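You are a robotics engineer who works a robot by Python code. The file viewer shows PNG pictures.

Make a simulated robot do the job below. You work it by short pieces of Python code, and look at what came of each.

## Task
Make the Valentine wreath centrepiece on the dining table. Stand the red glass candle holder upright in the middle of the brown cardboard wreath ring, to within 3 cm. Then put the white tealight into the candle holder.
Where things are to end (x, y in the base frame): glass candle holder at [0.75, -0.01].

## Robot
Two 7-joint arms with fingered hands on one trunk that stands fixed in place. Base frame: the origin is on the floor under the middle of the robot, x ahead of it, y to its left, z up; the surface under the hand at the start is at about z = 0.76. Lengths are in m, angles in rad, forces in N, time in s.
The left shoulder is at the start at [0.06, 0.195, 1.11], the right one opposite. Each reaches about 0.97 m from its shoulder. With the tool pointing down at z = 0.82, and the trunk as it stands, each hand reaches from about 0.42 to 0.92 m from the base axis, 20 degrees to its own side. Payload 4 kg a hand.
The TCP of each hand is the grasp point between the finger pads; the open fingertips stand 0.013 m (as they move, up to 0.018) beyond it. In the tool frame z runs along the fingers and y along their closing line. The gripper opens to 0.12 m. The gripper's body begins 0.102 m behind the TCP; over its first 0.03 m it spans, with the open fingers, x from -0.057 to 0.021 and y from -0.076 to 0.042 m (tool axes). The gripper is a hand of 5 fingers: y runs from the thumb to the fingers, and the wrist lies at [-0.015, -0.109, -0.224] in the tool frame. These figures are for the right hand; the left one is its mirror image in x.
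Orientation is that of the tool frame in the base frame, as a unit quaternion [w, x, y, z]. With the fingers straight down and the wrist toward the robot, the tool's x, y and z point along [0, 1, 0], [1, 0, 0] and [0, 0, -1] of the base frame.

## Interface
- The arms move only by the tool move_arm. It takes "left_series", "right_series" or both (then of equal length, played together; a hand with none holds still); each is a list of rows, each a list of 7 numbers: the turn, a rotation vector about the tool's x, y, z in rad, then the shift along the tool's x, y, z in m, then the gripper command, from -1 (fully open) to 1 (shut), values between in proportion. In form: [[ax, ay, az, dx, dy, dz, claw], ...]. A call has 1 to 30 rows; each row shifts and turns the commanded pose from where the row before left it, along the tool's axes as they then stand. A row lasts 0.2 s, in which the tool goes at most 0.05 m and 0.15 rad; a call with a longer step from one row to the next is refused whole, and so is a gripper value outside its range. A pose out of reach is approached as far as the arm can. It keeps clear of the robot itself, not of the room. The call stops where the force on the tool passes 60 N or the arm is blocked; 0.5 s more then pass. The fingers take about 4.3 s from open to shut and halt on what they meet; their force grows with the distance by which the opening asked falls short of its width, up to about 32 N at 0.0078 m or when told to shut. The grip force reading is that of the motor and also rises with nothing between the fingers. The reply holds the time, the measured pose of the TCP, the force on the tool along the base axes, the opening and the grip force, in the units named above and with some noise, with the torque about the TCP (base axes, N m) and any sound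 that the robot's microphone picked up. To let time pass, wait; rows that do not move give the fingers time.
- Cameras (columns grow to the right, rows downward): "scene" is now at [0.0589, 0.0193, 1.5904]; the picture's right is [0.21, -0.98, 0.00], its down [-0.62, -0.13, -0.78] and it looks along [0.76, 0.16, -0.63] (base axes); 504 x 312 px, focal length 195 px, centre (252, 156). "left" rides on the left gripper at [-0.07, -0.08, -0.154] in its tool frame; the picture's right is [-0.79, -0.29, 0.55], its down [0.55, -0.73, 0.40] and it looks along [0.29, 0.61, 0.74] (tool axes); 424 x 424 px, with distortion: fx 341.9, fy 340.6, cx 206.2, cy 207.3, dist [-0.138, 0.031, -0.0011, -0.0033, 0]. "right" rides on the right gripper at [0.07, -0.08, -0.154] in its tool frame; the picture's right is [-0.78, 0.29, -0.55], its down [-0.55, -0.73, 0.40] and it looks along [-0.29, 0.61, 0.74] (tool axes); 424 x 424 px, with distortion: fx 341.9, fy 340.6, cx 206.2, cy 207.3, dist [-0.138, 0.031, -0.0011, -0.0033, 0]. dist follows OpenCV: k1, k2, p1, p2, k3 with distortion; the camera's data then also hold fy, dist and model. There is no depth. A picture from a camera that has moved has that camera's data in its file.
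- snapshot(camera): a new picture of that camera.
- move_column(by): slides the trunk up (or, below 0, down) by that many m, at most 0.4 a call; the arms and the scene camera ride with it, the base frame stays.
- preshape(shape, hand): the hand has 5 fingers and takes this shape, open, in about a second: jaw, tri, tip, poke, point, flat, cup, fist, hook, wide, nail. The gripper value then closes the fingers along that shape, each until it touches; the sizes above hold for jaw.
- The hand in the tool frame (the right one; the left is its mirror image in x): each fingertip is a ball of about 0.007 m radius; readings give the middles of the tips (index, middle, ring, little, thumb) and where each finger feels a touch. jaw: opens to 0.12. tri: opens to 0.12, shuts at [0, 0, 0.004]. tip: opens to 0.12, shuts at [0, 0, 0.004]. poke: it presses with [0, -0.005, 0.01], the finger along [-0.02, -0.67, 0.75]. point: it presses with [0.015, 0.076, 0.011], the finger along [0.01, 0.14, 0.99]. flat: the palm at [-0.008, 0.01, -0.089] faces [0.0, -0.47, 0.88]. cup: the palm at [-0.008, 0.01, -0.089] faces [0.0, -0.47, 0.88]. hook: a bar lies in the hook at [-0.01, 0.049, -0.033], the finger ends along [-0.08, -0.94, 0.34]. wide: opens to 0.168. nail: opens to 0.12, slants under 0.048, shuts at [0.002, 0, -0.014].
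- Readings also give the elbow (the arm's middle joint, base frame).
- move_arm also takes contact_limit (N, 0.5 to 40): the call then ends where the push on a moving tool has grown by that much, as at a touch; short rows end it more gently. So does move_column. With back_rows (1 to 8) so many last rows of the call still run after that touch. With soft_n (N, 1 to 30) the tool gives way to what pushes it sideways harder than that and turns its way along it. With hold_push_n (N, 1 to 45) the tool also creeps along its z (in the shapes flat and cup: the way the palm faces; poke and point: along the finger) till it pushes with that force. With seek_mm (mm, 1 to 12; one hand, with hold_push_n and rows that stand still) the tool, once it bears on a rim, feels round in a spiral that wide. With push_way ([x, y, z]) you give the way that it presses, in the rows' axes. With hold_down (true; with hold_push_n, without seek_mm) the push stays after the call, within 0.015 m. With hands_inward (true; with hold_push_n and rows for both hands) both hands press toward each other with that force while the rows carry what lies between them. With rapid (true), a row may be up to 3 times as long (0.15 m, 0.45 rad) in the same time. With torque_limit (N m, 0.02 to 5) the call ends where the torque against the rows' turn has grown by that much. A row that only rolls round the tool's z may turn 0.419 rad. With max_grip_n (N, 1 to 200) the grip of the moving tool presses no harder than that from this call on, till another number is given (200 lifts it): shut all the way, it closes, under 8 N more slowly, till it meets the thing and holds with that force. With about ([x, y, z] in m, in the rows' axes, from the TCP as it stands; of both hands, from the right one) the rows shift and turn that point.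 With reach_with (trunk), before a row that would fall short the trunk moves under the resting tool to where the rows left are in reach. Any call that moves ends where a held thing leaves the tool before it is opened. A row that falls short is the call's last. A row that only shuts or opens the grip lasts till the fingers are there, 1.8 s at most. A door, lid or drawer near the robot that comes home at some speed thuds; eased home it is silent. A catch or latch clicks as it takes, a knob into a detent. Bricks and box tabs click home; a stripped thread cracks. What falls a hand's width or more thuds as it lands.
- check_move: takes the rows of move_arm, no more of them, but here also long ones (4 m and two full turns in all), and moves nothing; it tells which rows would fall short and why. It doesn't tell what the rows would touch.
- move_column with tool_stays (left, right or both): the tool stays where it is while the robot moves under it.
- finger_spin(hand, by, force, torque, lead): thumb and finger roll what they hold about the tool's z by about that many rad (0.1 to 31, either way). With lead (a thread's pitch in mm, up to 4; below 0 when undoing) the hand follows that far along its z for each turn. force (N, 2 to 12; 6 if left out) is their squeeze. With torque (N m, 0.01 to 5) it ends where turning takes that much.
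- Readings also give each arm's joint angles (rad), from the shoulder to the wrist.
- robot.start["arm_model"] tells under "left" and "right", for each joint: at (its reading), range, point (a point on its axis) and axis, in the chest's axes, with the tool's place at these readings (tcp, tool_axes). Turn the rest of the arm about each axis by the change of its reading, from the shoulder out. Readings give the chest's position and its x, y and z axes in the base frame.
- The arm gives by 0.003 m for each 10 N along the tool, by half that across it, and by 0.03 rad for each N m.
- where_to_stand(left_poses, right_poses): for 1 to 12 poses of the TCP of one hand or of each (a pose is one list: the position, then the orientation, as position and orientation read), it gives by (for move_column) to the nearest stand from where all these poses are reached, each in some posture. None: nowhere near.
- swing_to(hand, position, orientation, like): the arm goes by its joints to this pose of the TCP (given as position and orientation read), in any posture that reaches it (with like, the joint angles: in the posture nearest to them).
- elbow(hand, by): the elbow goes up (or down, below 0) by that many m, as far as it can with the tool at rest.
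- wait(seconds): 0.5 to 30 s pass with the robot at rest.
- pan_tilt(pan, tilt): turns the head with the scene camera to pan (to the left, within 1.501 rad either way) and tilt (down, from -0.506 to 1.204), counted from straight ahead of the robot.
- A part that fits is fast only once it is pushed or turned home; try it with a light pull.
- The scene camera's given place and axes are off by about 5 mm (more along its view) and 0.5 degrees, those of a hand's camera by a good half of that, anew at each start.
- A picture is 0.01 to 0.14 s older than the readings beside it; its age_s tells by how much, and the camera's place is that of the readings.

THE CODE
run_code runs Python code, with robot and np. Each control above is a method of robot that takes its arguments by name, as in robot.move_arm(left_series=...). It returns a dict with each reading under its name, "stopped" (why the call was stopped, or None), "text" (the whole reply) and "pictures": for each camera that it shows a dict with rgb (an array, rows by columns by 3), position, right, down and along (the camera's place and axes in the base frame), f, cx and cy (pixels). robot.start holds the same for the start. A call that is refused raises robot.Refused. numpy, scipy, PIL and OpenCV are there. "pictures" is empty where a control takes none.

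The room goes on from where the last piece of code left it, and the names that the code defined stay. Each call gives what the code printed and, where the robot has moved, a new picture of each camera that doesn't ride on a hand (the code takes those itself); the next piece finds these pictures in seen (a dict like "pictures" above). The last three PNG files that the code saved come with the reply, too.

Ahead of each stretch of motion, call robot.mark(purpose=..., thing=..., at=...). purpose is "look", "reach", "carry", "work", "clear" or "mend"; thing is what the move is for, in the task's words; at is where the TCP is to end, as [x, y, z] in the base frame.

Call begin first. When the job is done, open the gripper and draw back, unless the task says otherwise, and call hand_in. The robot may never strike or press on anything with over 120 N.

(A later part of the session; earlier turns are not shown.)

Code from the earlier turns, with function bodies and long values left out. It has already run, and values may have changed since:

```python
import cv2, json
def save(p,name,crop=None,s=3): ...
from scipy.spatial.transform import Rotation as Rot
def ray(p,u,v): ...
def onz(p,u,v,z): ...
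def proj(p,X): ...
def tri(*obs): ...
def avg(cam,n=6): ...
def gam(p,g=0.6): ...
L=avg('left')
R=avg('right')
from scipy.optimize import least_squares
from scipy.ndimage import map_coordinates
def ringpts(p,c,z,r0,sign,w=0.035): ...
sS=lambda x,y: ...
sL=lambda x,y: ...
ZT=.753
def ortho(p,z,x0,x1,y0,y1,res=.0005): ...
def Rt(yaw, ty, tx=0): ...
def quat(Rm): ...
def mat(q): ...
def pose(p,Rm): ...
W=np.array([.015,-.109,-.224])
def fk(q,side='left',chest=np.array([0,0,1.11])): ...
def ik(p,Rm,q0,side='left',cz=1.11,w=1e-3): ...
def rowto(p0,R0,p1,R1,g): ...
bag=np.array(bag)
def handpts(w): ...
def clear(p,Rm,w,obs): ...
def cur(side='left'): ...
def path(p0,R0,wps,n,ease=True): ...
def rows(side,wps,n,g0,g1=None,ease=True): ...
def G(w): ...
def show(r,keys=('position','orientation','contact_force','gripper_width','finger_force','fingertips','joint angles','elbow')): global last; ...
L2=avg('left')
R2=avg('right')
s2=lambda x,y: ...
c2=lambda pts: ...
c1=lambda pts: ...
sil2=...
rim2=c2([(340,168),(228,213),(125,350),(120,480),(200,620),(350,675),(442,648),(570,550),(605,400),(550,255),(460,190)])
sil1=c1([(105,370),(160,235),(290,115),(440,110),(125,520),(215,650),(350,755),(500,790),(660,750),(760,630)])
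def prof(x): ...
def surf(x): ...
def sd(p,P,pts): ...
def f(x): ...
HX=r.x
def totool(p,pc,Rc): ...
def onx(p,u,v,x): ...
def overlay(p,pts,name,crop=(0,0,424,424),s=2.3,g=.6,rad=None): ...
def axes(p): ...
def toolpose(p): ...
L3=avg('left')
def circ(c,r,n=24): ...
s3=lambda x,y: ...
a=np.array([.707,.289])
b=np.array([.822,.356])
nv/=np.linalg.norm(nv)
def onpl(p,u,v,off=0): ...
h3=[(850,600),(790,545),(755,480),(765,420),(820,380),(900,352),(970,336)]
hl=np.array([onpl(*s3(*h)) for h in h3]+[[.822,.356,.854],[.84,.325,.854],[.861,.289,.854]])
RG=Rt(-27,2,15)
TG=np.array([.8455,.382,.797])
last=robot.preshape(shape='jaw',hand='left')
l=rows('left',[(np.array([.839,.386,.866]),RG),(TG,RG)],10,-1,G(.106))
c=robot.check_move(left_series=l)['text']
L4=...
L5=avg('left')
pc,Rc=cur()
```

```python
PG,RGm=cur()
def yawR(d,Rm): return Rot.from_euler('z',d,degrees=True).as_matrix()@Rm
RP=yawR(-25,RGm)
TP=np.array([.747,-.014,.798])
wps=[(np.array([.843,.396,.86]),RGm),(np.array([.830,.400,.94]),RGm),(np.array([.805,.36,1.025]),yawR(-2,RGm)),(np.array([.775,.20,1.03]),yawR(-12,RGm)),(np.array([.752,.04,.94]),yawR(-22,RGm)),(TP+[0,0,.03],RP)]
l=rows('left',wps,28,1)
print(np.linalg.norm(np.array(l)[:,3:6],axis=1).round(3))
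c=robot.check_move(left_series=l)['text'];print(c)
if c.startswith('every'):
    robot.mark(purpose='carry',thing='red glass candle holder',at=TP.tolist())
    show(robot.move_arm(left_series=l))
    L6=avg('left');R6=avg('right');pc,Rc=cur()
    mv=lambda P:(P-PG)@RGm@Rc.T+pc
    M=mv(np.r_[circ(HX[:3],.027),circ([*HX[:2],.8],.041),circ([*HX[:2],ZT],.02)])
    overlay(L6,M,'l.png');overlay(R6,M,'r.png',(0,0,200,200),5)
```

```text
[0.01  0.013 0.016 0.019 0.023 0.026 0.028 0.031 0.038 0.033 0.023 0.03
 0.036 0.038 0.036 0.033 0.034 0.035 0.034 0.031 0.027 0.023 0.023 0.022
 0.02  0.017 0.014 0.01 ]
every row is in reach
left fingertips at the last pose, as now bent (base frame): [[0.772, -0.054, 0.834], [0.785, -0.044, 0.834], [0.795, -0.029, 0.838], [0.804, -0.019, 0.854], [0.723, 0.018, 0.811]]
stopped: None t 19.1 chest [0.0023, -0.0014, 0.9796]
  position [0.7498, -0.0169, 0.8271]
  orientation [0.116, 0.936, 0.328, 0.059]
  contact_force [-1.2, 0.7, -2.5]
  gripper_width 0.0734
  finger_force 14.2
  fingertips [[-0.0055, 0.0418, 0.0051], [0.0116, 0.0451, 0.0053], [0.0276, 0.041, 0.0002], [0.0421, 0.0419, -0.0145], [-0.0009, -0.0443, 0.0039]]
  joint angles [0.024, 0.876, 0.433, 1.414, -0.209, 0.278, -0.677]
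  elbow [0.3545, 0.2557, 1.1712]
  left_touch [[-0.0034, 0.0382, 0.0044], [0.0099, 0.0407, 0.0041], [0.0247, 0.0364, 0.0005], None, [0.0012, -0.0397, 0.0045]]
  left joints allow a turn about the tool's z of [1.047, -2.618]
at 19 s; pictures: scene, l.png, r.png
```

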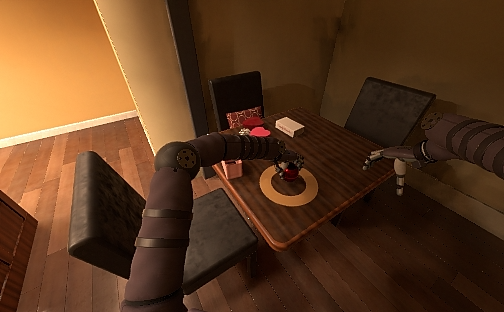

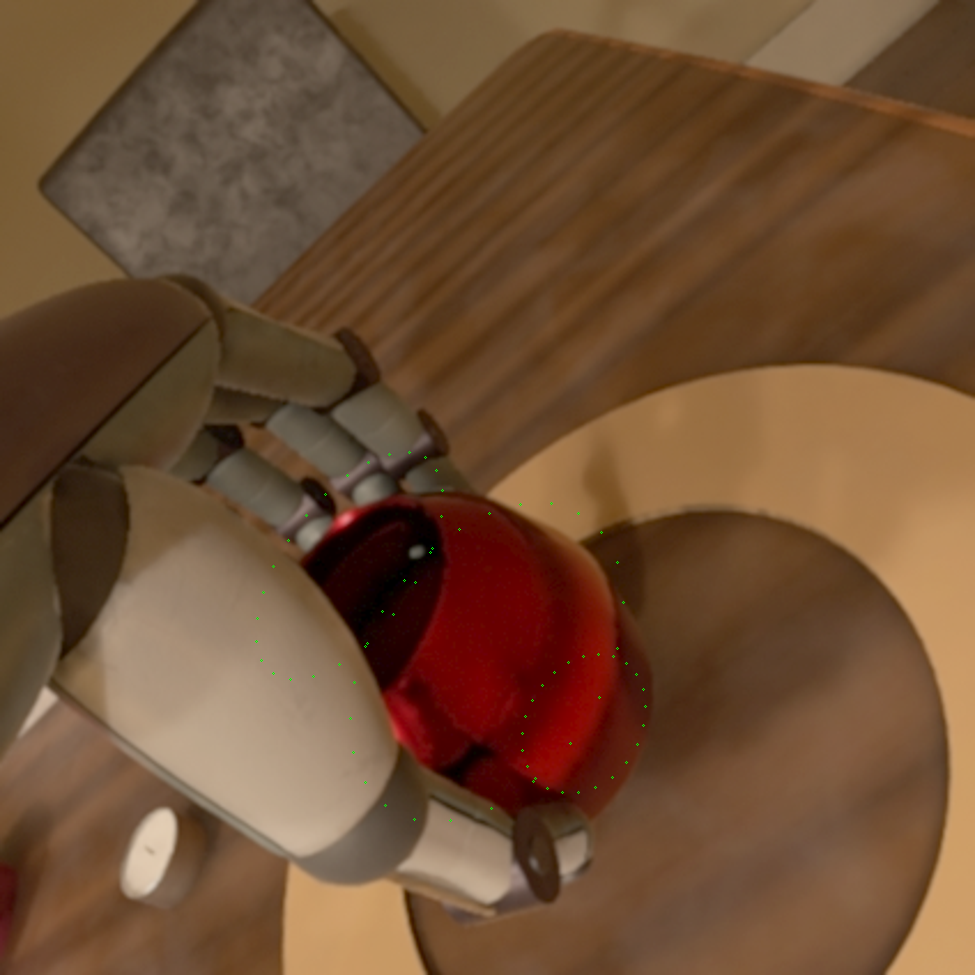

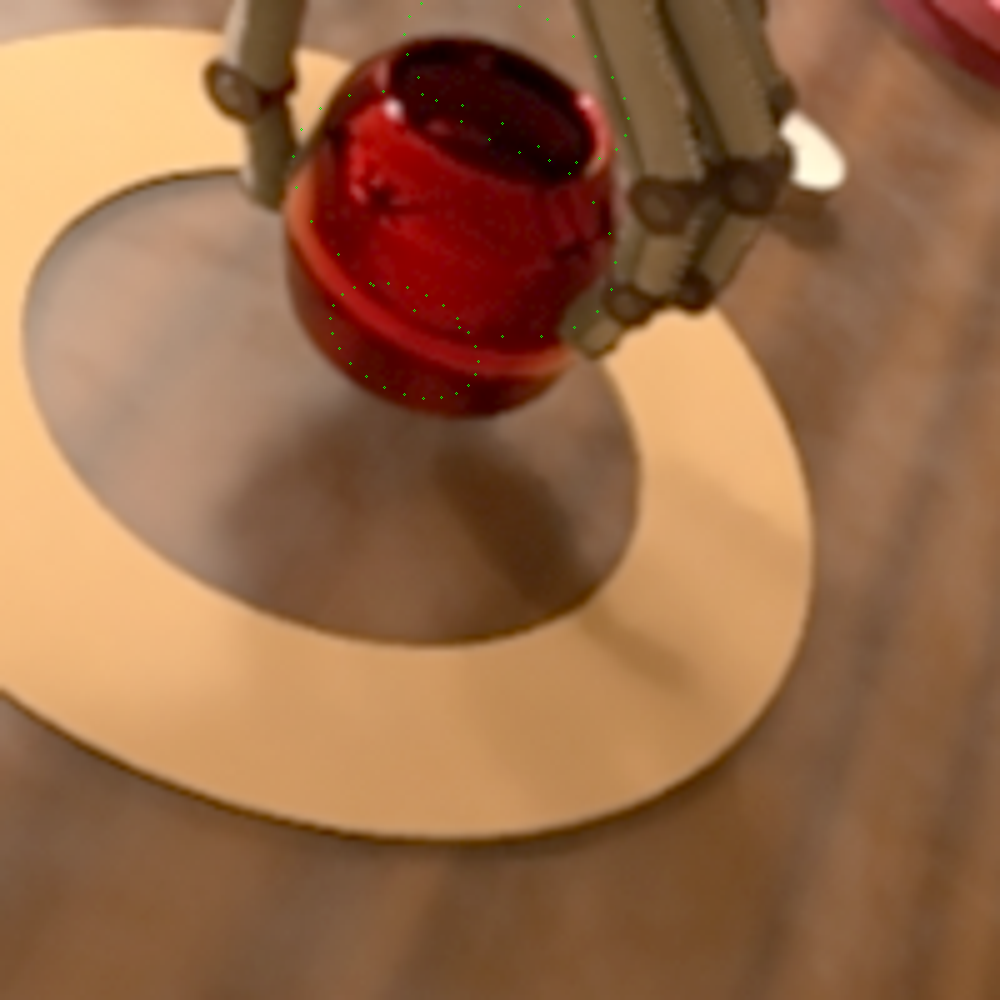

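```python
def px(pts,s,o=(0,0)): return np.array(pts,float)/s-.5+np.array(o)
silR6=px([(284,230),(300,165),(345,85),(400,45),(460,35),(530,55),(590,95),(616,160),(617,230),(560,378),(510,410),(450,419),(385,402),(325,355),(293,295)],5)
rimR6=px([(388,75),(393,106),(440,150),(500,178),(560,186),(598,160),(587,103),(530,58),(460,39),(410,48)],5)
silL6=px([(305,558),(345,513),(400,494),(460,493),(520,513),(590,556),(630,625),(653,690),(642,755),(600,815)],2.3)
rimL6=px([(305,560),(345,519),(390,498),(425,503),(444,545),(438,605),(412,660),(388,692)],2.3)
silL4=px([(292,543),(350,476),(410,455),(470,455),(660,630),(663,685),(640,750),(600,803),(560,826)],2.3)
rimL4=px([(295,543),(352,478),(400,458),(430,468),(438,505),(422,560),(380,630)],2.3)
silL3=px([(577,700),(597,640),(645,603),(700,596),(745,605),(843,720),(843,770),(815,830),(755,854),(700,853),(640,822),(597,770)],2.3)
rimL3=px([(579,705),(600,642),(650,606),(700,614),(721,660),(705,715),(650,760),(605,752)],2.3)
# holder's own frame: origin at base centre
def surf0(sh):
    h,rt,rm,zm,rb=sh;z=np.linspace(0,h,21)
    r=np.where(z>zm,rm-(rm-rt)*((z-zm)/(h-zm))**2,rm-(rm-rb)*((z-zm)/zm)**2);a=np.linspace(0,2*np.pi,48)
    return np.concatenate([np.stack([ri*np.cos(a),ri*np.sin(a),a*0+zi],1) for zi,ri in zip(z,r)])
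def hres(p,sil,rim,sh,c,Rm):
    return np.r_[sd(p,surf0(sh)@Rm.T+c,sil),sd(p,circ([0,0,sh[0]],sh[1]-.0015,60)@Rm.T+c,rim) if rim is not None else []]
def corr(p,k):
    q=dict(p);A=axes(p);q['position']=p['position']+A@k[:3];A=A@Rot.from_rotvec(k[3:6]).as_matrix()
    q['right'],q['down'],q['along']=A.T;return q
I3=np.eye(3)
def f(x):
    sh=x[:5];c=x[5:8];c6=x[8:11];R6m=Rot.from_rotvec([x[11],x[12],0]).as_matrix();kl=x[13:19];kr=x[19:25]
    o=[hres(corr(p,kl),s,r,sh,c,I3) for p,s,r in ((L,sil1,None),(L2,sil2,rim2),(L3,silL3,rimL3),(L4,silL4,rimL4))]
    o+=[hres(corr(L6,kl),silL6,rimL6,sh,c6,R6m),hres(corr(R6,kr),silR6,rimR6,sh,c6,R6m)]
    sg=np.array([.002,.002,.003,.004,.004,.004])
    return np.r_[np.concatenate(o),kl/sg,kr/sg,(c[2]-.755)/.003]
x0=np.r_[.088,.028,.041,.045,.022,.848,.387,.755,.75,-.012,.785,0,0,np.zeros(12)]
r=least_squares(lambda d:f(x0+d-1),np.ones(25),diff_step=1e-5,loss='soft_l1');x=x0+r.x-1
print(x[:13].round(4),x[13:].round(4),np.degrees(x[11:13]),np.sqrt(np.mean(r.fun**2)))
XF=x;Rt6=Rot.from_rotvec([x[11],x[12],0]).as_matrix()
M=np.r_[circ([0,0,x[0]],x[1]),circ([0,0,x[3]],x[2]),circ([0,0,0],x[4])]@Rt6.T+x[8:11]
overlay(corr(L6,x[13:19]),M,'l.png');overlay(corr(R6,x[19:25]),M,'r.png',(0,0,200,200),5)
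print(toolpose(L6)[0])
```

```text
[ 0.0858  0.0276  0.0412  0.0435  0.0238  0.8482  0.3868  0.7552  0.7599
 -0.0105  0.7766 -0.0412 -0.0502] [ 0.0012  0.0009  0.0009 -0.0001  0.0025 -0.002   0.0011 -0.0009 -0.0056
  0.0023  0.0006  0.0012] [-2.35865803 -2.87622579] 0.9252441935526761
[ 0.74793597 -0.01449463  0.82599238]
at 19 s; pictures: l.png, r.png
```

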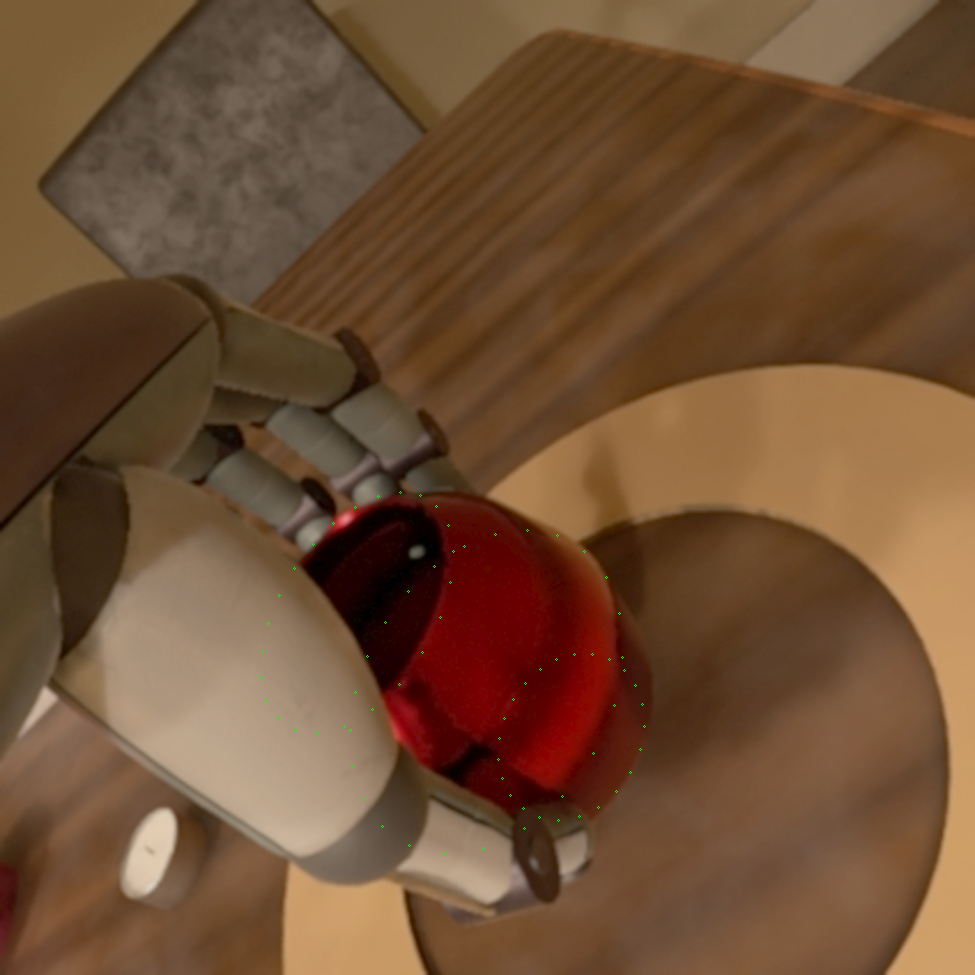

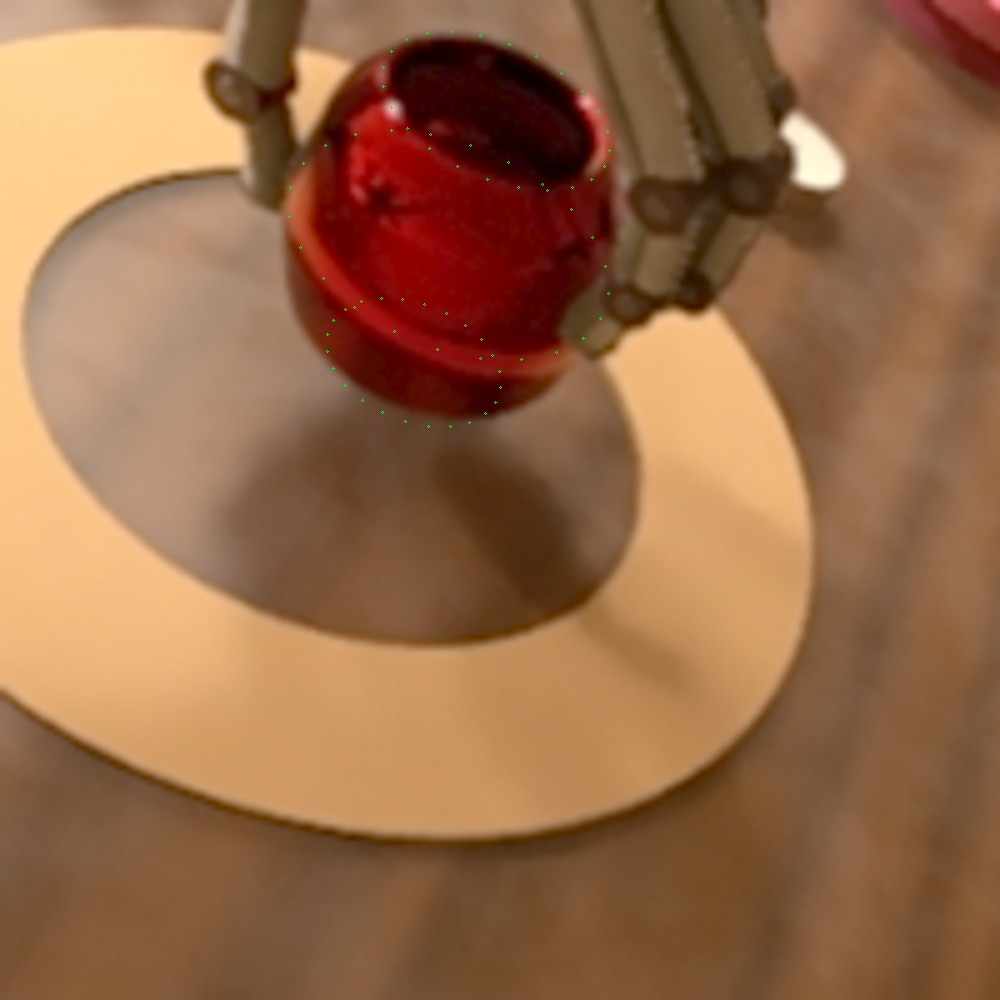

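```python
def sync(p):
    global last
    a,b=toolpose(p);last=dict(last);last['left_position']=a;last['left_orientation']=quat(b)
sync(L6);pc,Rc=cur()
R1=Rt6.T@Rc;off=Rt6.T@(pc-XF[8:11])
p1=np.array([.750,-.012,.763])+off;p2=p1-[0,0,.016]
l=rows('left',[(p1,R1)],4,1,ease=False)+[rowto(p1,R1,p1-[0,0,.002],R1,1)]*8
robot.mark(purpose='carry',thing='red glass candle holder',at=(p1-[0,0,.008]).tolist())
show(robot.move_arm(left_series=l,contact_limit=3))
print(p1,p2)
L7=avg('left');R7=avg('right')
M=np.r_[circ([0,0,XF[0]],XF[1]),circ([0,0,XF[3]],XF[2]),circ([0,0,0],XF[4])]+[.75,-.012,.755]
overlay(corr(L7,XF[13:19]),M,'l.png');overlay(corr(R7,XF[19:25]),M,'r.png',(0,0,200,200),5)
```

```text
stopped: stopped in row 11 (left hand): the force on the tool changed by as much as was asked; the commanded pose now lies on the row's line, as far along as the tool got t 21.8 chest [0.0022, -0.0015, 0.9795]
  position [0.7424, -0.0195, 0.8053]
  orientation [0.092, 0.94, 0.326, 0.042]
  contact_force [0.0, -0.8, -1.4]
  gripper_width 0.0734
  finger_force 14.6
  fingertips [[-0.0063, 0.0433, 0.0044], [0.0116, 0.0451, 0.0053], [0.0276, 0.041, 0.0002], [0.0421, 0.0419, -0.0145], [-0.0009, -0.0443, 0.0039]]
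  joint angles [-0.012, 0.902, 0.387, 1.4, -0.222, 0.311, -0.644]
  elbow [0.3579, 0.2416, 1.1692]
  left_touch [[-0.0035, 0.0386, 0.0049], [0.0107, 0.041, 0.0046], [0.0252, 0.0377, -0.0008], None, [0.0012, -0.0397, 0.0044]]
  left joints allow a turn about the tool's z of [1.047, -2.443]
  stopped in row 11 (left hand) the force on the tool changed by as much as was asked; the commanded pose now lies on the row's line, as far along as the tool got
[ 0.74053878 -0.01806991  0.81270984] [ 0.74053878 -0.01806991  0.79670984]
at 22 s; pictures: scene, l.png, r.png
```

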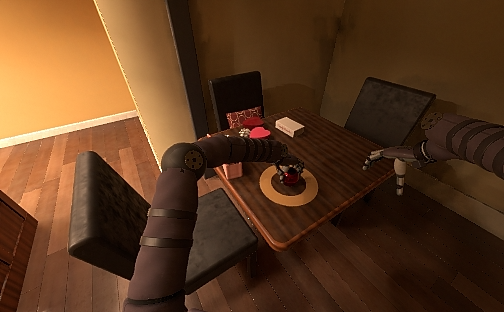

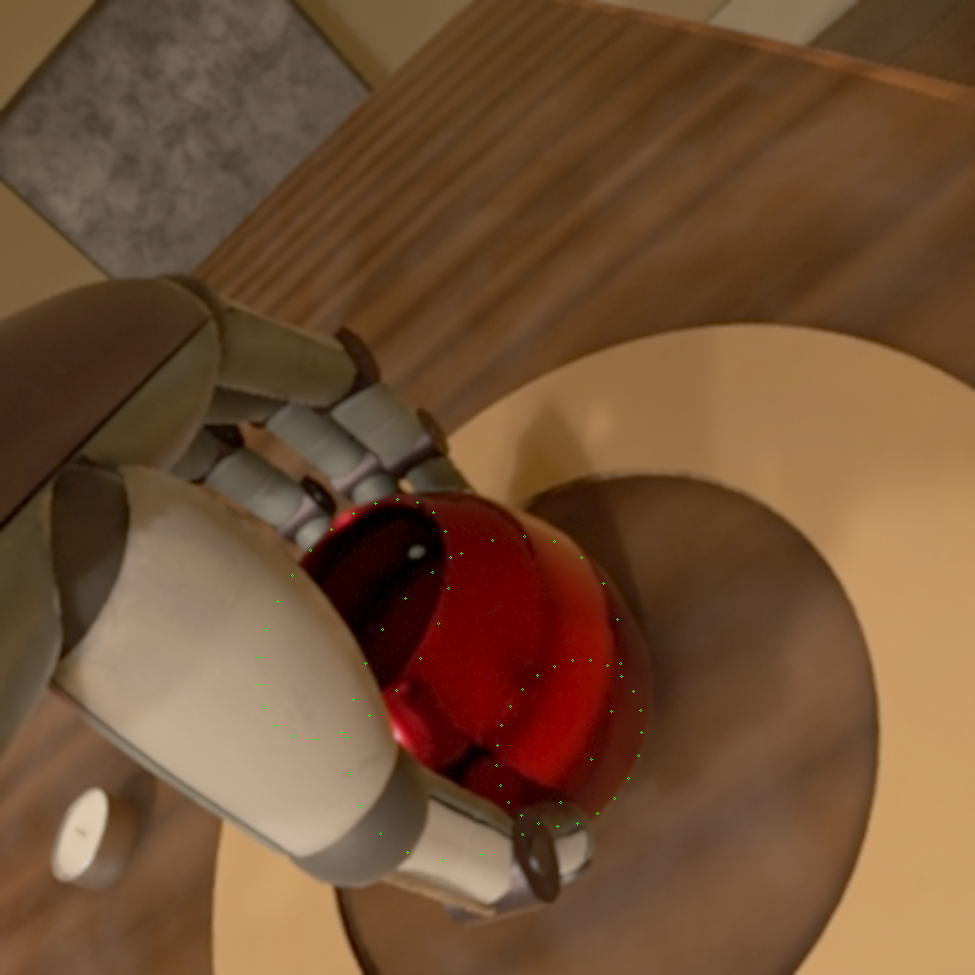

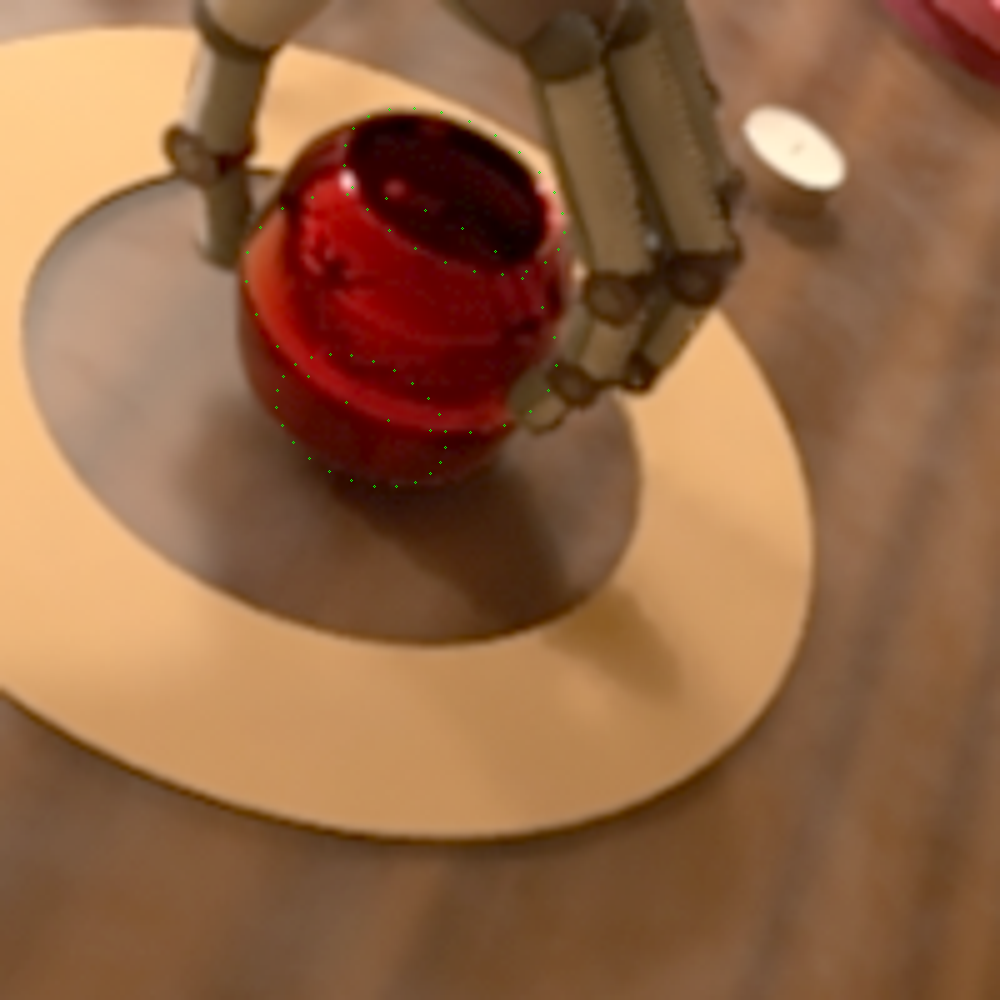

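```python
sync(L7);pc,Rc=cur()
up=pc+[.004,.003,.095]
robot.mark(purpose='clear',thing='red glass candle holder',at=up.tolist())
l=[[0,0,0,0,0,0,G(.108)]]+rows('left',[(up,Rc)],6,G(.108))
show(robot.move_arm(left_series=l))
L8=avg('left');R8=avg('right');sync(L8)
overlay(corr(L8,XF[13:19]),M,'l.png');overlay(corr(R8,XF[19:25]),M,'r.png',(0,0,200,200),5)
```

```text
stopped: None t 25.4 chest [0.0021, -0.0014, 0.9796]
  position [0.7457, -0.0152, 0.9003]
  orientation [0.092, 0.94, 0.326, 0.042]
  contact_force [0.1, -0.1, -0.3]
  gripper_width 0.1074
  finger_force 0.1
  fingertips [[-0.0051, 0.0609, 0.0044], [0.011, 0.0609, 0.0055], [0.0276, 0.062, 0.0004], [0.0426, 0.0632, -0.0152], [0.0, -0.0623, 0.003]]
  joint angles [-0.054, 0.794, 0.408, 1.323, -0.216, 0.483, -0.585]
  elbow [0.3342, 0.2438, 1.1985]
  left joints allow a turn about the tool's z of [0.873, -2.443]
at 25 s; pictures: scene, l.png, r.png
```

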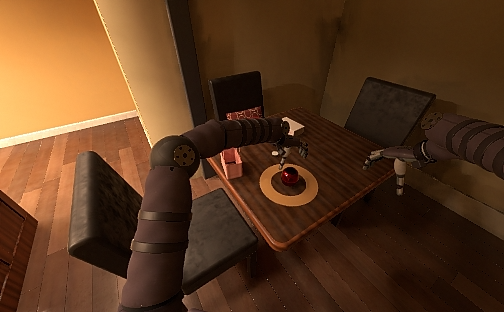

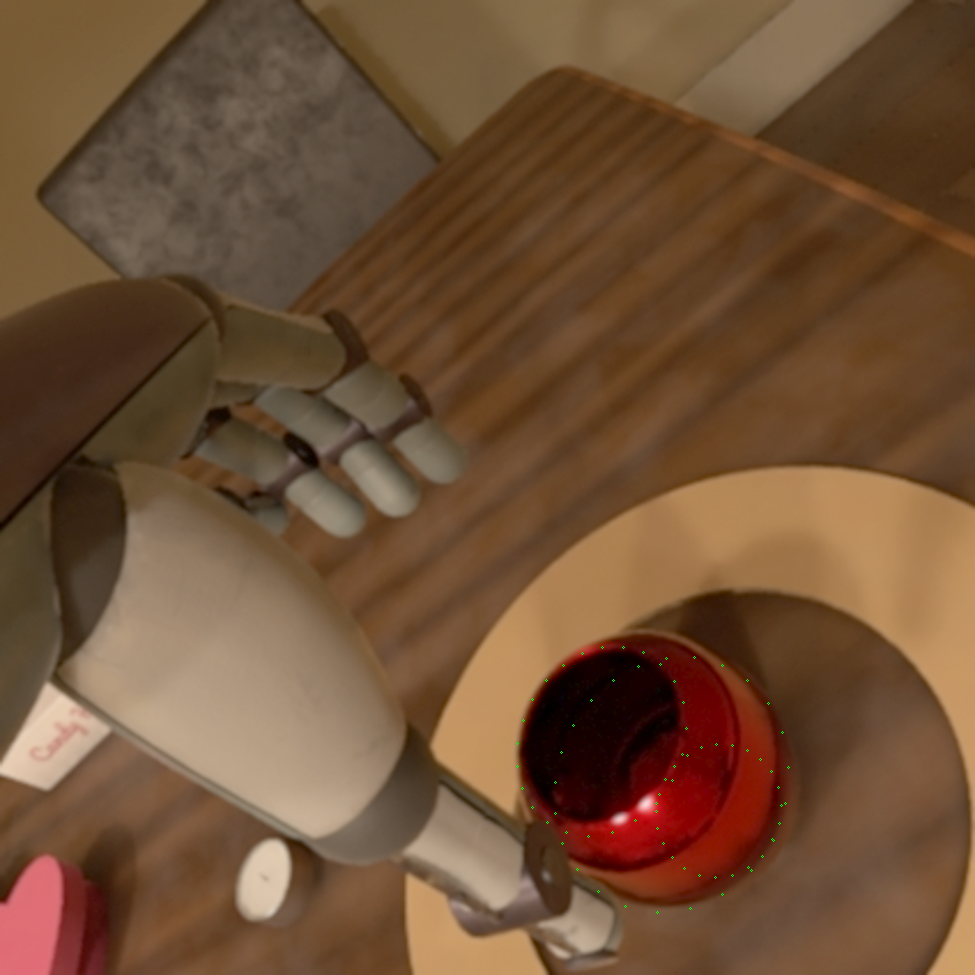

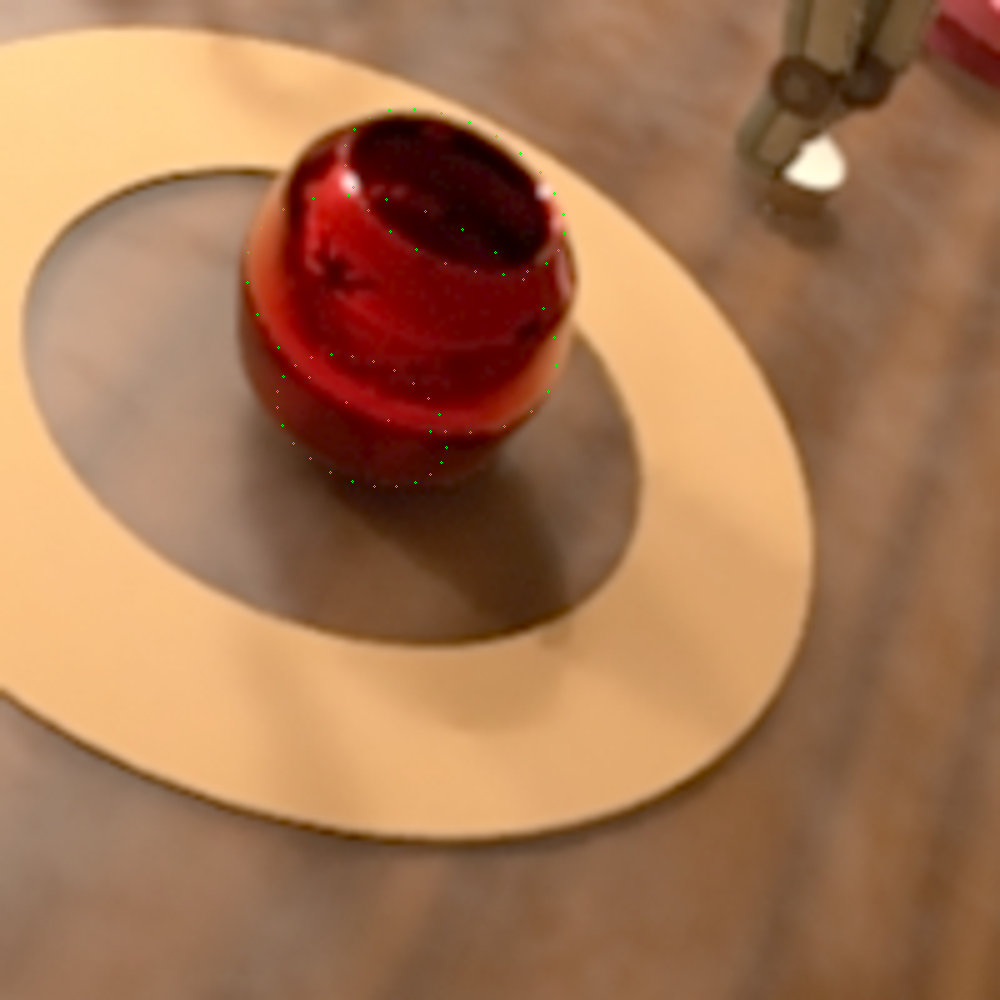

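```python
def teaedge(p,c=(.954,.078,.771)):
    im=p['rgb'].astype(float)[:,:,1]**1.0;out=[];c=np.array(c)
    for it in range(2):
        out=[]
        for a in np.linspace(0,2*np.pi,24,endpoint=False):
            rs=np.linspace(.008,.03,89);uv=proj(p,c+np.outer(rs,[np.cos(a),np.sin(a),0]))
            v=map_coordinates((im/255)**1.6,[uv[:,1],uv[:,0]],order=3);out.append(uv[np.gradient(v).argmin()])
        c=np.mean([onz(p,*uv,c[2]) for uv in out],0)
    return np.array(out)
TE=[(n,p,teaedge(p)) for n,p in (('l',L),('l',L6),('l',L7),('l',L8),('r',R),('r',R2),('r',R7))]
def good(p,pts,r0):
    P=np.array([onz(p,*uv,.757)[:2] for uv in pts])
    r=least_squares(lambda x:np.r_[np.linalg.norm(P-x[:2],axis=1)-x[2],(x[2]-r0)],[.75,-.013,r0],loss='cauchy',f_scale=.0005)
    return pts[np.abs(r.fun[:-1])<.0008]
RE=[(n,p,good(p,ringpts(p,(.75,-.013),.757,.143,-1,.008),.143)) for n,p in (('l',L),('l',L6),('l',L7),('l',L8),('r',R),('r',R2),('r',R8))]
print([len(e[2]) for e in RE])
silL8=px([(518,750),(535,690),(580,648),(640,631),(700,642),(755,685),(788,740),(797,800),(775,855),(725,895),(670,908)],2.3)
rimL8=px([(520,750),(538,692),(585,650),(635,645),(675,678),(683,730),(647,803),(620,819),(575,824),(535,797)],2.3)
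silR8=px([(237,300),(250,235),(292,158),(345,122),(410,110),(480,130),(548,185),(578,270),(570,360),(530,435),(470,480),(400,487),(320,462),(262,395)],5)
rimR8=px([(344,150),(350,183),(400,235),(465,266),(520,267),(555,232),(544,190),(490,141),(420,114),(365,122)],5)
def onzv(p,uv,z):
    K=np.array([[p['f'],0,p['cx']],[0,p['fy'],p['cy']],[0,0,1]])
    xy=cv2.undistortPointsIter(np.array(uv,float).reshape(-1,1,2),K,np.array(p['dist']),None,None,(3,30,1e-9))[:,0]
    d=np.c_[xy,np.ones(len(xy))]@axes(p).T
    return p['position']+d*((z-p['position'][2])/d[:,2])[:,None]
def cres(p,uv,c,r):
    return (np.linalg.norm(onzv(p,uv,c[2])[:,:2]-c[:2],axis=1)-r)*342/np.linalg.norm(c-p['position'])
def fb(x):
    sh=x[:5];c=np.r_[x[5:7],x[7]];c8=np.r_[x[8:10],x[7]];K={'l':x[10:16],'r':x[16:22]}
    o=[hres(corr(p,K['l']),s,r,sh,c,I3) for p,s,r in ((L,sil1,None),(L2,sil2,rim2),(L3,silL3,rimL3),(L4,silL4,rimL4))]
    o+=[hres(corr(L8,K['l']),silL8,rimL8,sh,c8,I3),hres(corr(R8,K['r']),silR8,rimR8,sh,c8,I3)]
    o+=[cres(corr(p,K[n]),e,x[22:25],x[25])*.7 for n,p,e in TE]
    o+=[cres(corr(p,K[n]),e,x[26:29],x[29])*.5 for n,p,e in RE]
    sg=np.array([.002,.002,.003,.004,.004,.004])
    return np.r_[np.concatenate(o),K['l']/sg,K['r']/sg]
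x0=np.r_[XF[:8],.751,-.013,np.zeros(12),.954,.078,.771,.0195,.75,-.013,.757,.143]
r=least_squares(lambda d:fb(x0+d-1),np.ones(30),diff_step=1e-5,loss='soft_l1');XB=x=x0+r.x-1
print('shape',x[:5].round(4),'zt',x[7].round(4),'holder',x[8:10].round(4));print('kl',x[10:16].round(4),'kr',x[16:22].round(4));print('tea',x[22:26].round(4),'ring',x[26:].round(4),np.sqrt(np.mean(r.fun**2)))
KL,KR=x[10:16],x[16:22]
T=np.r_[circ(x[22:25],x[25]),circ([*x[22:24],x[7]],x[25])]
overlay(corr(L7,KL),T,'l.png',(5,330,75,400),12,g=.7)
pc,Rc=cur();FT=pc+np.array(last['left_fingertips'])@Rc.T
overlay(corr(L8,KL),FT,'l2.png',rad=[.007]*5);overlay(corr(R8,KR),np.r_[FT,T],'r.png',(0,0,200,200),5,rad=[.007]*5)
```

```text
[36, 25, 25, 34, 57, 60, 64]
shape [0.0707 0.0279 0.0411 0.0345 0.0345] zt 0.7656 holder [ 0.7466 -0.0145]
kl [ 0.0072  0.0019  0.0017 -0.0033  0.0016 -0.001 ] kr [-0.0017  0.0004 -0.0022 -0.0041 -0.0043  0.0058]
tea [0.9482 0.0798 0.77   0.0182] ring [ 0.7447 -0.0112  0.7581  0.1412] 0.6461405212512911
at 25 s; pictures: l.png, l2.png, r.png
```

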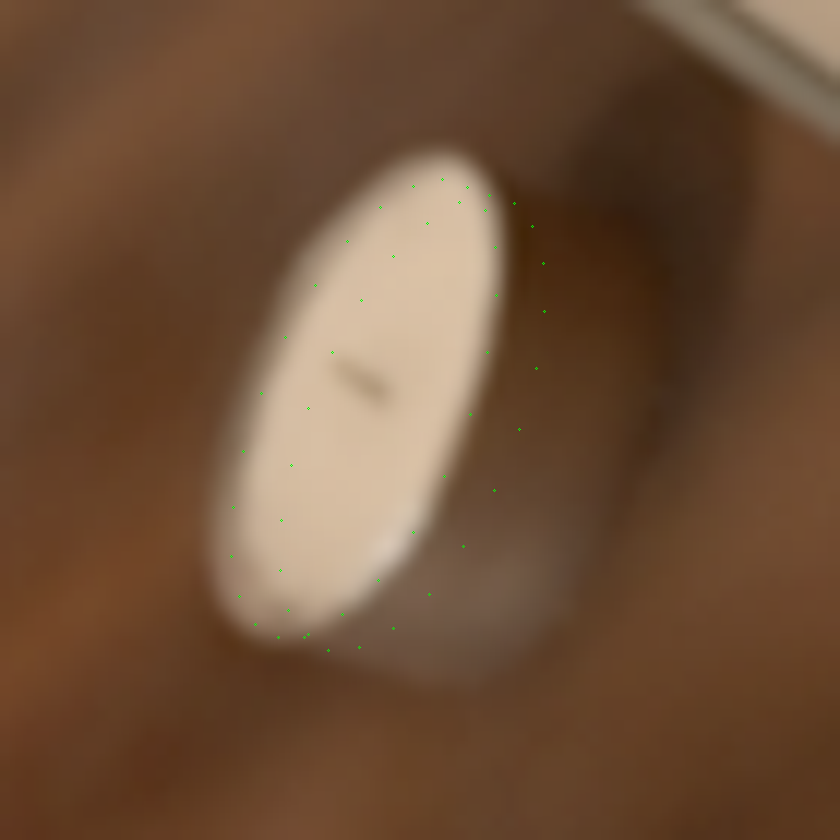

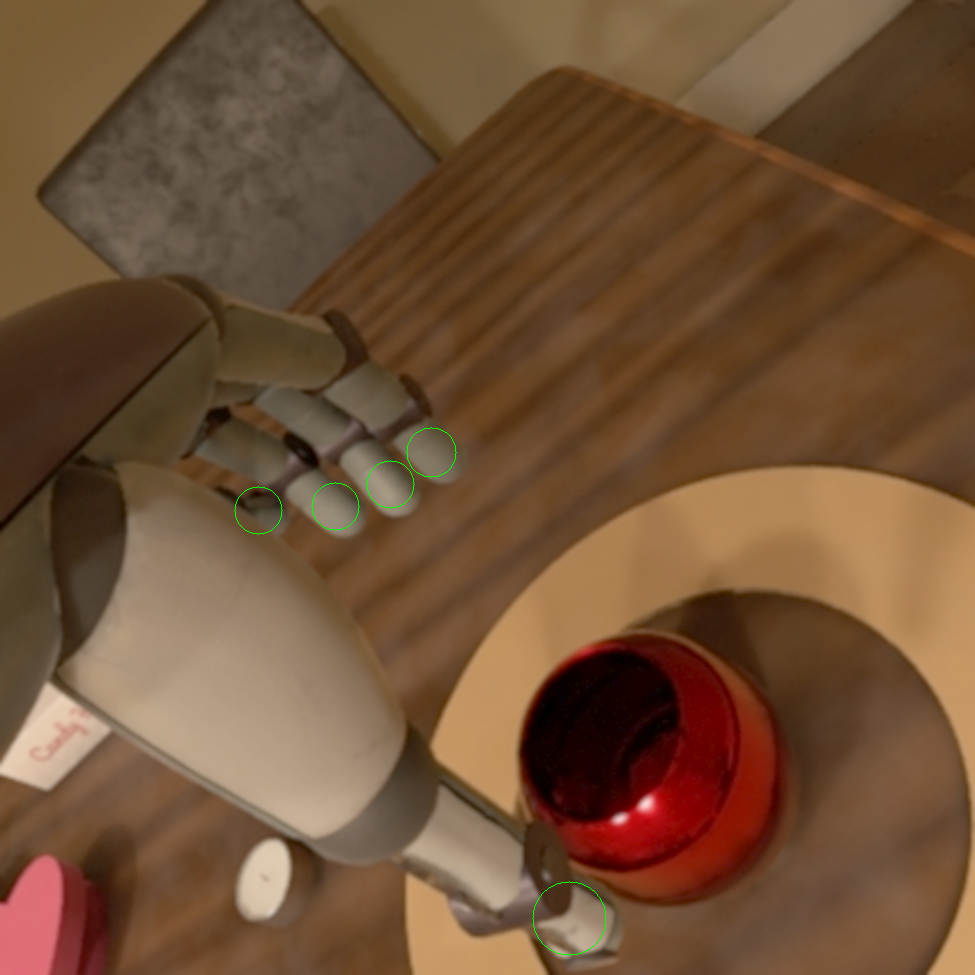

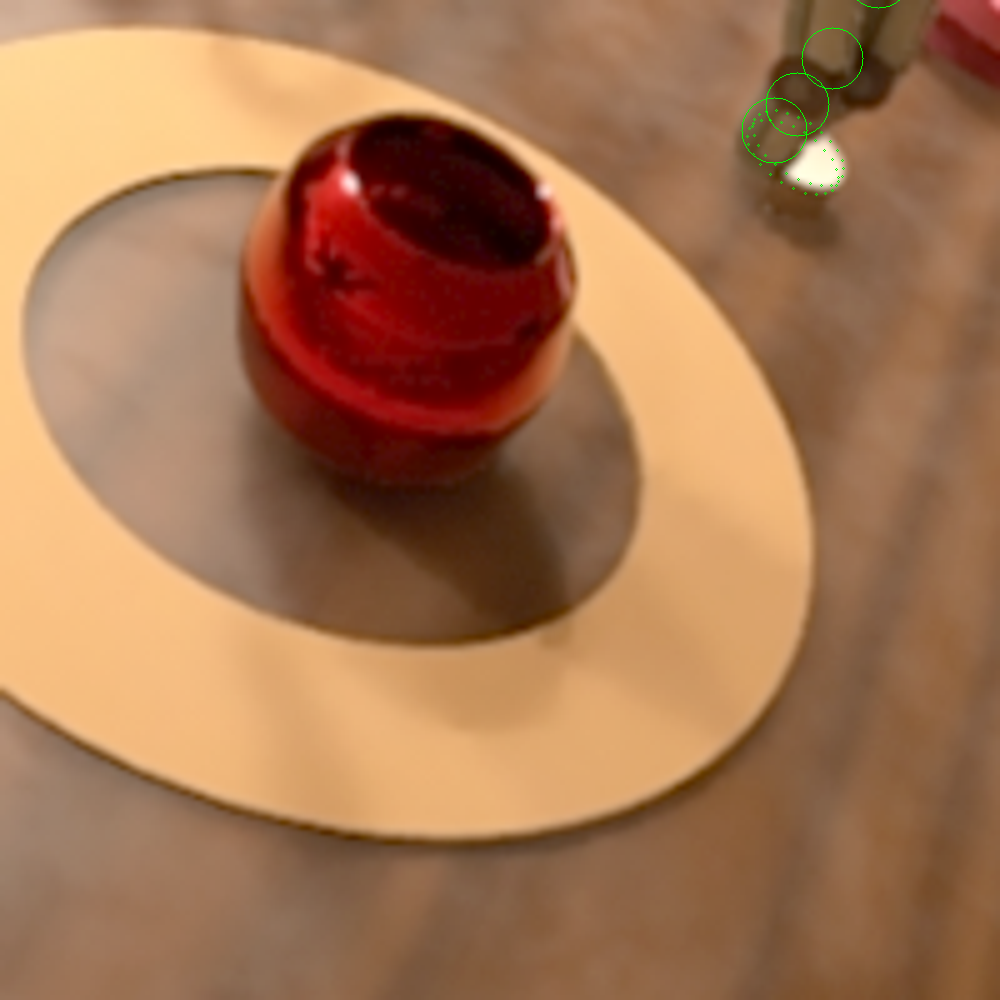

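```python
tipsL8=px([(440,460),(395,492),(341,512),(582,922)],2.3);FT8=FT.copy()
def fb2(x):
    return np.r_[fb(x),(proj(corr(L8,x[10:16]),FT8[[0,1,2,4]])-tipsL8).ravel()*.7,(proj(corr(R8,x[16:22]),FT8[0])-px([(770,137)],5)).ravel()*.7,(x[7]-x[28]+.003)/.0003]
x0=XB.copy();x0[:5]=XF[:5];x0[7]=.755
r=least_squares(lambda d:fb2(x0+d-1),np.ones(30),diff_step=1e-5,loss='soft_l1');XB=x=x0+r.x-1
print('shape',x[:5].round(4),'zt',x[7].round(4),'holder',x[5:7].round(4),x[8:10].round(4));print('kl',x[10:16].round(4),'kr',x[16:22].round(4));print('tea',x[22:26].round(4),'ring',x[26:].round(4),np.sqrt(np.mean(r.fun**2)))
KL,KR=x[10:16],x[16:22];TEA=x[22:25].copy()
hold=surf0(x[:5])+[*x[8:10],x[7]]
def segd(a,b,P):
    t=np.clip((P-a)@(b-a)/((b-a)@(b-a)),0,1);return np.linalg.norm(P-a-np.outer(t,b-a),axis=1).min().round(3)
for o in [(-55,40,3),(-58,45,0),(-58,45,2),(-60,48,0),(-60,48,2),(-62,52,0),(-68,50,2),(-50,48,2)]:
    Rm=Rt(*o);T=np.r_[TEA[:2],.764]-Rm[:,2]*.004
    q,e=ik(T,Rm,np.array(last['left_joint angles']),cz=.9796);pts=fk(q,chest=np.array([0,0,.9796]));fe=pts[2][5]-.065*pts[3][5]
    print(o,np.linalg.norm(T+Rm@W-[.06,.194,.98]).round(3),round(e,4),q.round(2),'elbow',pts[2][3].round(2),'fe',fe.round(3),'arm-bag',segd(pts[2][3],fe,bag),segd(pts[2][5],fe,bag),'arm-holder',segd(pts[2][3],fe,hold),clear(T,Rm,.06,np.r_[hold,bag]))
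```

```text
shape [0.0814 0.0278 0.0414 0.042  0.0273] zt 0.7579 holder [0.8452 0.3848] [ 0.7468 -0.0148]
kl [ 0.0049  0.0001  0.0005 -0.0037  0.0033 -0.0007] kr [-0.0003 -0.0005 -0.004  -0.0041 -0.0038  0.0064]
tea [0.9483 0.0794 0.7727 0.0182] ring [ 0.7449 -0.0114  0.7609  0.1412] 0.6563800909409223
(-55, 40, 3) 0.717 0.0001 [-0.11  1.5   0.33  0.45 -0.88  0.38 -0.68] elbow [0.41 0.14 0.99] fe [0.745 0.04  0.93 ] arm-bag 0.196 0.143 arm-holder 0.095 {'index': 0.115, 'palm': 0.084, 'thumb': 0.09, 'wrist': 0.073, 'cam': 0.024}
(-58, 45, 0) 0.712 0.0 [-0.17  1.45  0.06  0.57 -0.72  0.27 -0.7 ] elbow [0.41 0.14 1.01] fe [0.736 0.035 0.918] arm-bag 0.198 0.149 arm-holder 0.082 {'index': 0.108, 'palm': 0.076, 'thumb': 0.084, 'wrist': 0.063, 'cam': 0.022}
(-58, 45, 2) 0.708 0.0 [-0.18  1.43  0.01  0.62 -0.65  0.2  -0.7 ] elbow [0.41 0.14 1.01] fe [0.733 0.04  0.916] arm-bag 0.194 0.144 arm-holder 0.081 {'index': 0.107, 'palm': 0.076, 'thumb': 0.084, 'wrist': 0.063, 'cam': 0.023}
(-60, 48, 0) 0.705 0.0 [-0.2   1.41 -0.07  0.66 -0.62  0.15 -0.73] elbow [0.41 0.14 1.02] fe [0.729 0.038 0.909] arm-bag 0.194 0.146 arm-holder 0.075 {'index': 0.103, 'palm': 0.072, 'thumb': 0.08, 'wrist': 0.057, 'cam': 0.024}
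(-60, 48, 2) 0.702 0.0 [-0.21  1.4  -0.1   0.7  -0.56  0.1  -0.75] elbow [0.4  0.14 1.03] fe [0.727 0.042 0.907] arm-bag 0.191 0.141 arm-holder 0.075 {'index': 0.102, 'palm': 0.072, 'thumb': 0.08, 'wrist': 0.058, 'cam': 0.025}
(-62, 52, 0) 0.697 0.0 [-0.25  1.4  -0.21  0.74 -0.47  0.03 -0.81] elbow [0.4  0.13 1.03] fe [0.721 0.039 0.898] arm-bag 0.192 0.142 arm-holder 0.067 {'index': 0.097, 'palm': 0.066, 'thumb': 0.076, 'wrist': 0.05, 'cam': 0.027}
(-68, 50, 2) 0.699 0.0 [-0.06  1.35  0.23  0.77 -0.7   0.1  -1.  ] elbow [0.41 0.18 1.03] fe [0.725 0.065 0.914] arm-bag 0.171 0.116 arm-holder 0.092 {'index': 0.093, 'palm': 0.075, 'thumb': 0.086, 'wrist': 0.066, 'cam': 0.048}
(-50, 48, 2) 0.707 0.0 [-0.34  1.52 -0.49  0.59 -0.47  0.15 -0.36] elbow [0.4  0.09 1.  ] fe [0.727 0.017 0.888] arm-bag 0.211 0.174 arm-holder 0.05 {'index': 0.113, 'palm': 0.067, 'thumb': 0.073, 'wrist': 0.04, 'cam': -0.003}
at 25 s; pictures: none, as the robot has not moved
```

```python
RT=Rt(-63,46,1.5);TT=np.r_[TEA[:2],.767]-RT[:,2]*.004
print(np.linalg.norm(TT+RT@W-[.06,.194,.98]))
PT=TT+[-.008,-.004,.035]
wps=[(np.array([.85,.04,.885]),Rt(-58,24,6)),(PT,RT)]
l=rows('left',wps,14,G(.11),G(.06))
c=robot.check_move(left_series=l+[rowto(PT,RT,TT,RT,0)])['text'];print(c)
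if c.startswith('every'):
    robot.mark(purpose='reach',thing='white tealight',at=TT.tolist())
    last=robot.preshape(shape='tip',hand='left')
    show(robot.move_arm(left_series=l))
    L9=avg('left');R9=avg('right');sync(L9);pc,Rc=cur();FT=pc+np.array(last['left_fingertips'])@Rc.T;print(pc,FT.round(4))
    T=np.r_[circ(TEA,.019),circ(TEA-[0,0,.015],.019)]
    overlay(corr(L9,KL),np.r_[FT,T],'l.png',rad=[.007]*5);overlay(corr(R9,KR),np.r_[FT,T],'r.png',(0,0,240,160),5,rad=[.007]*5)
```

```text
0.706493158951639
every row is in reach
left fingertips at the last pose, as now bent (base frame): [[0.974, 0.023, 0.765], [0.985, 0.029, 0.778], [0.992, 0.032, 0.793], [0.992, 0.031, 0.815], [0.92, 0.134, 0.768]]
stopped: None t 29.9 chest [0.0024, -0.0016, 0.9796]
  position [0.9368, 0.0732, 0.8065]
  orientation [-0.08, 0.894, 0.22, 0.382]
  contact_force [0.2, 1.1, 0.3]
  gripper_width 0.0585
  finger_force 0.0
  fingertips [[0.0, 0.037, 0.005], [0.0082, -0.0074, -0.056], [0.0236, -0.0099, -0.0671], [0.037, -0.0104, -0.0727], [0.0, -0.0374, 0.0035]]
  joint angles [-0.166, 1.262, 0.068, 0.824, -0.668, 0.164, -0.782]
  elbow [0.4005, 0.1614, 1.0657]
  left joints allow a turn about the tool's z of [0.175, -0.698]
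[0.93743565 0.07267538 0.80502001] [[0.9575 0.0413 0.8024]
 [0.9029 0.0645 0.8497]
 [0.904  0.0684 0.8684]
 [0.9084 0.0716 0.8819]
 [0.9227 0.1071 0.8017]]
at 30 s; pictures: scene, l.png, r.png
```

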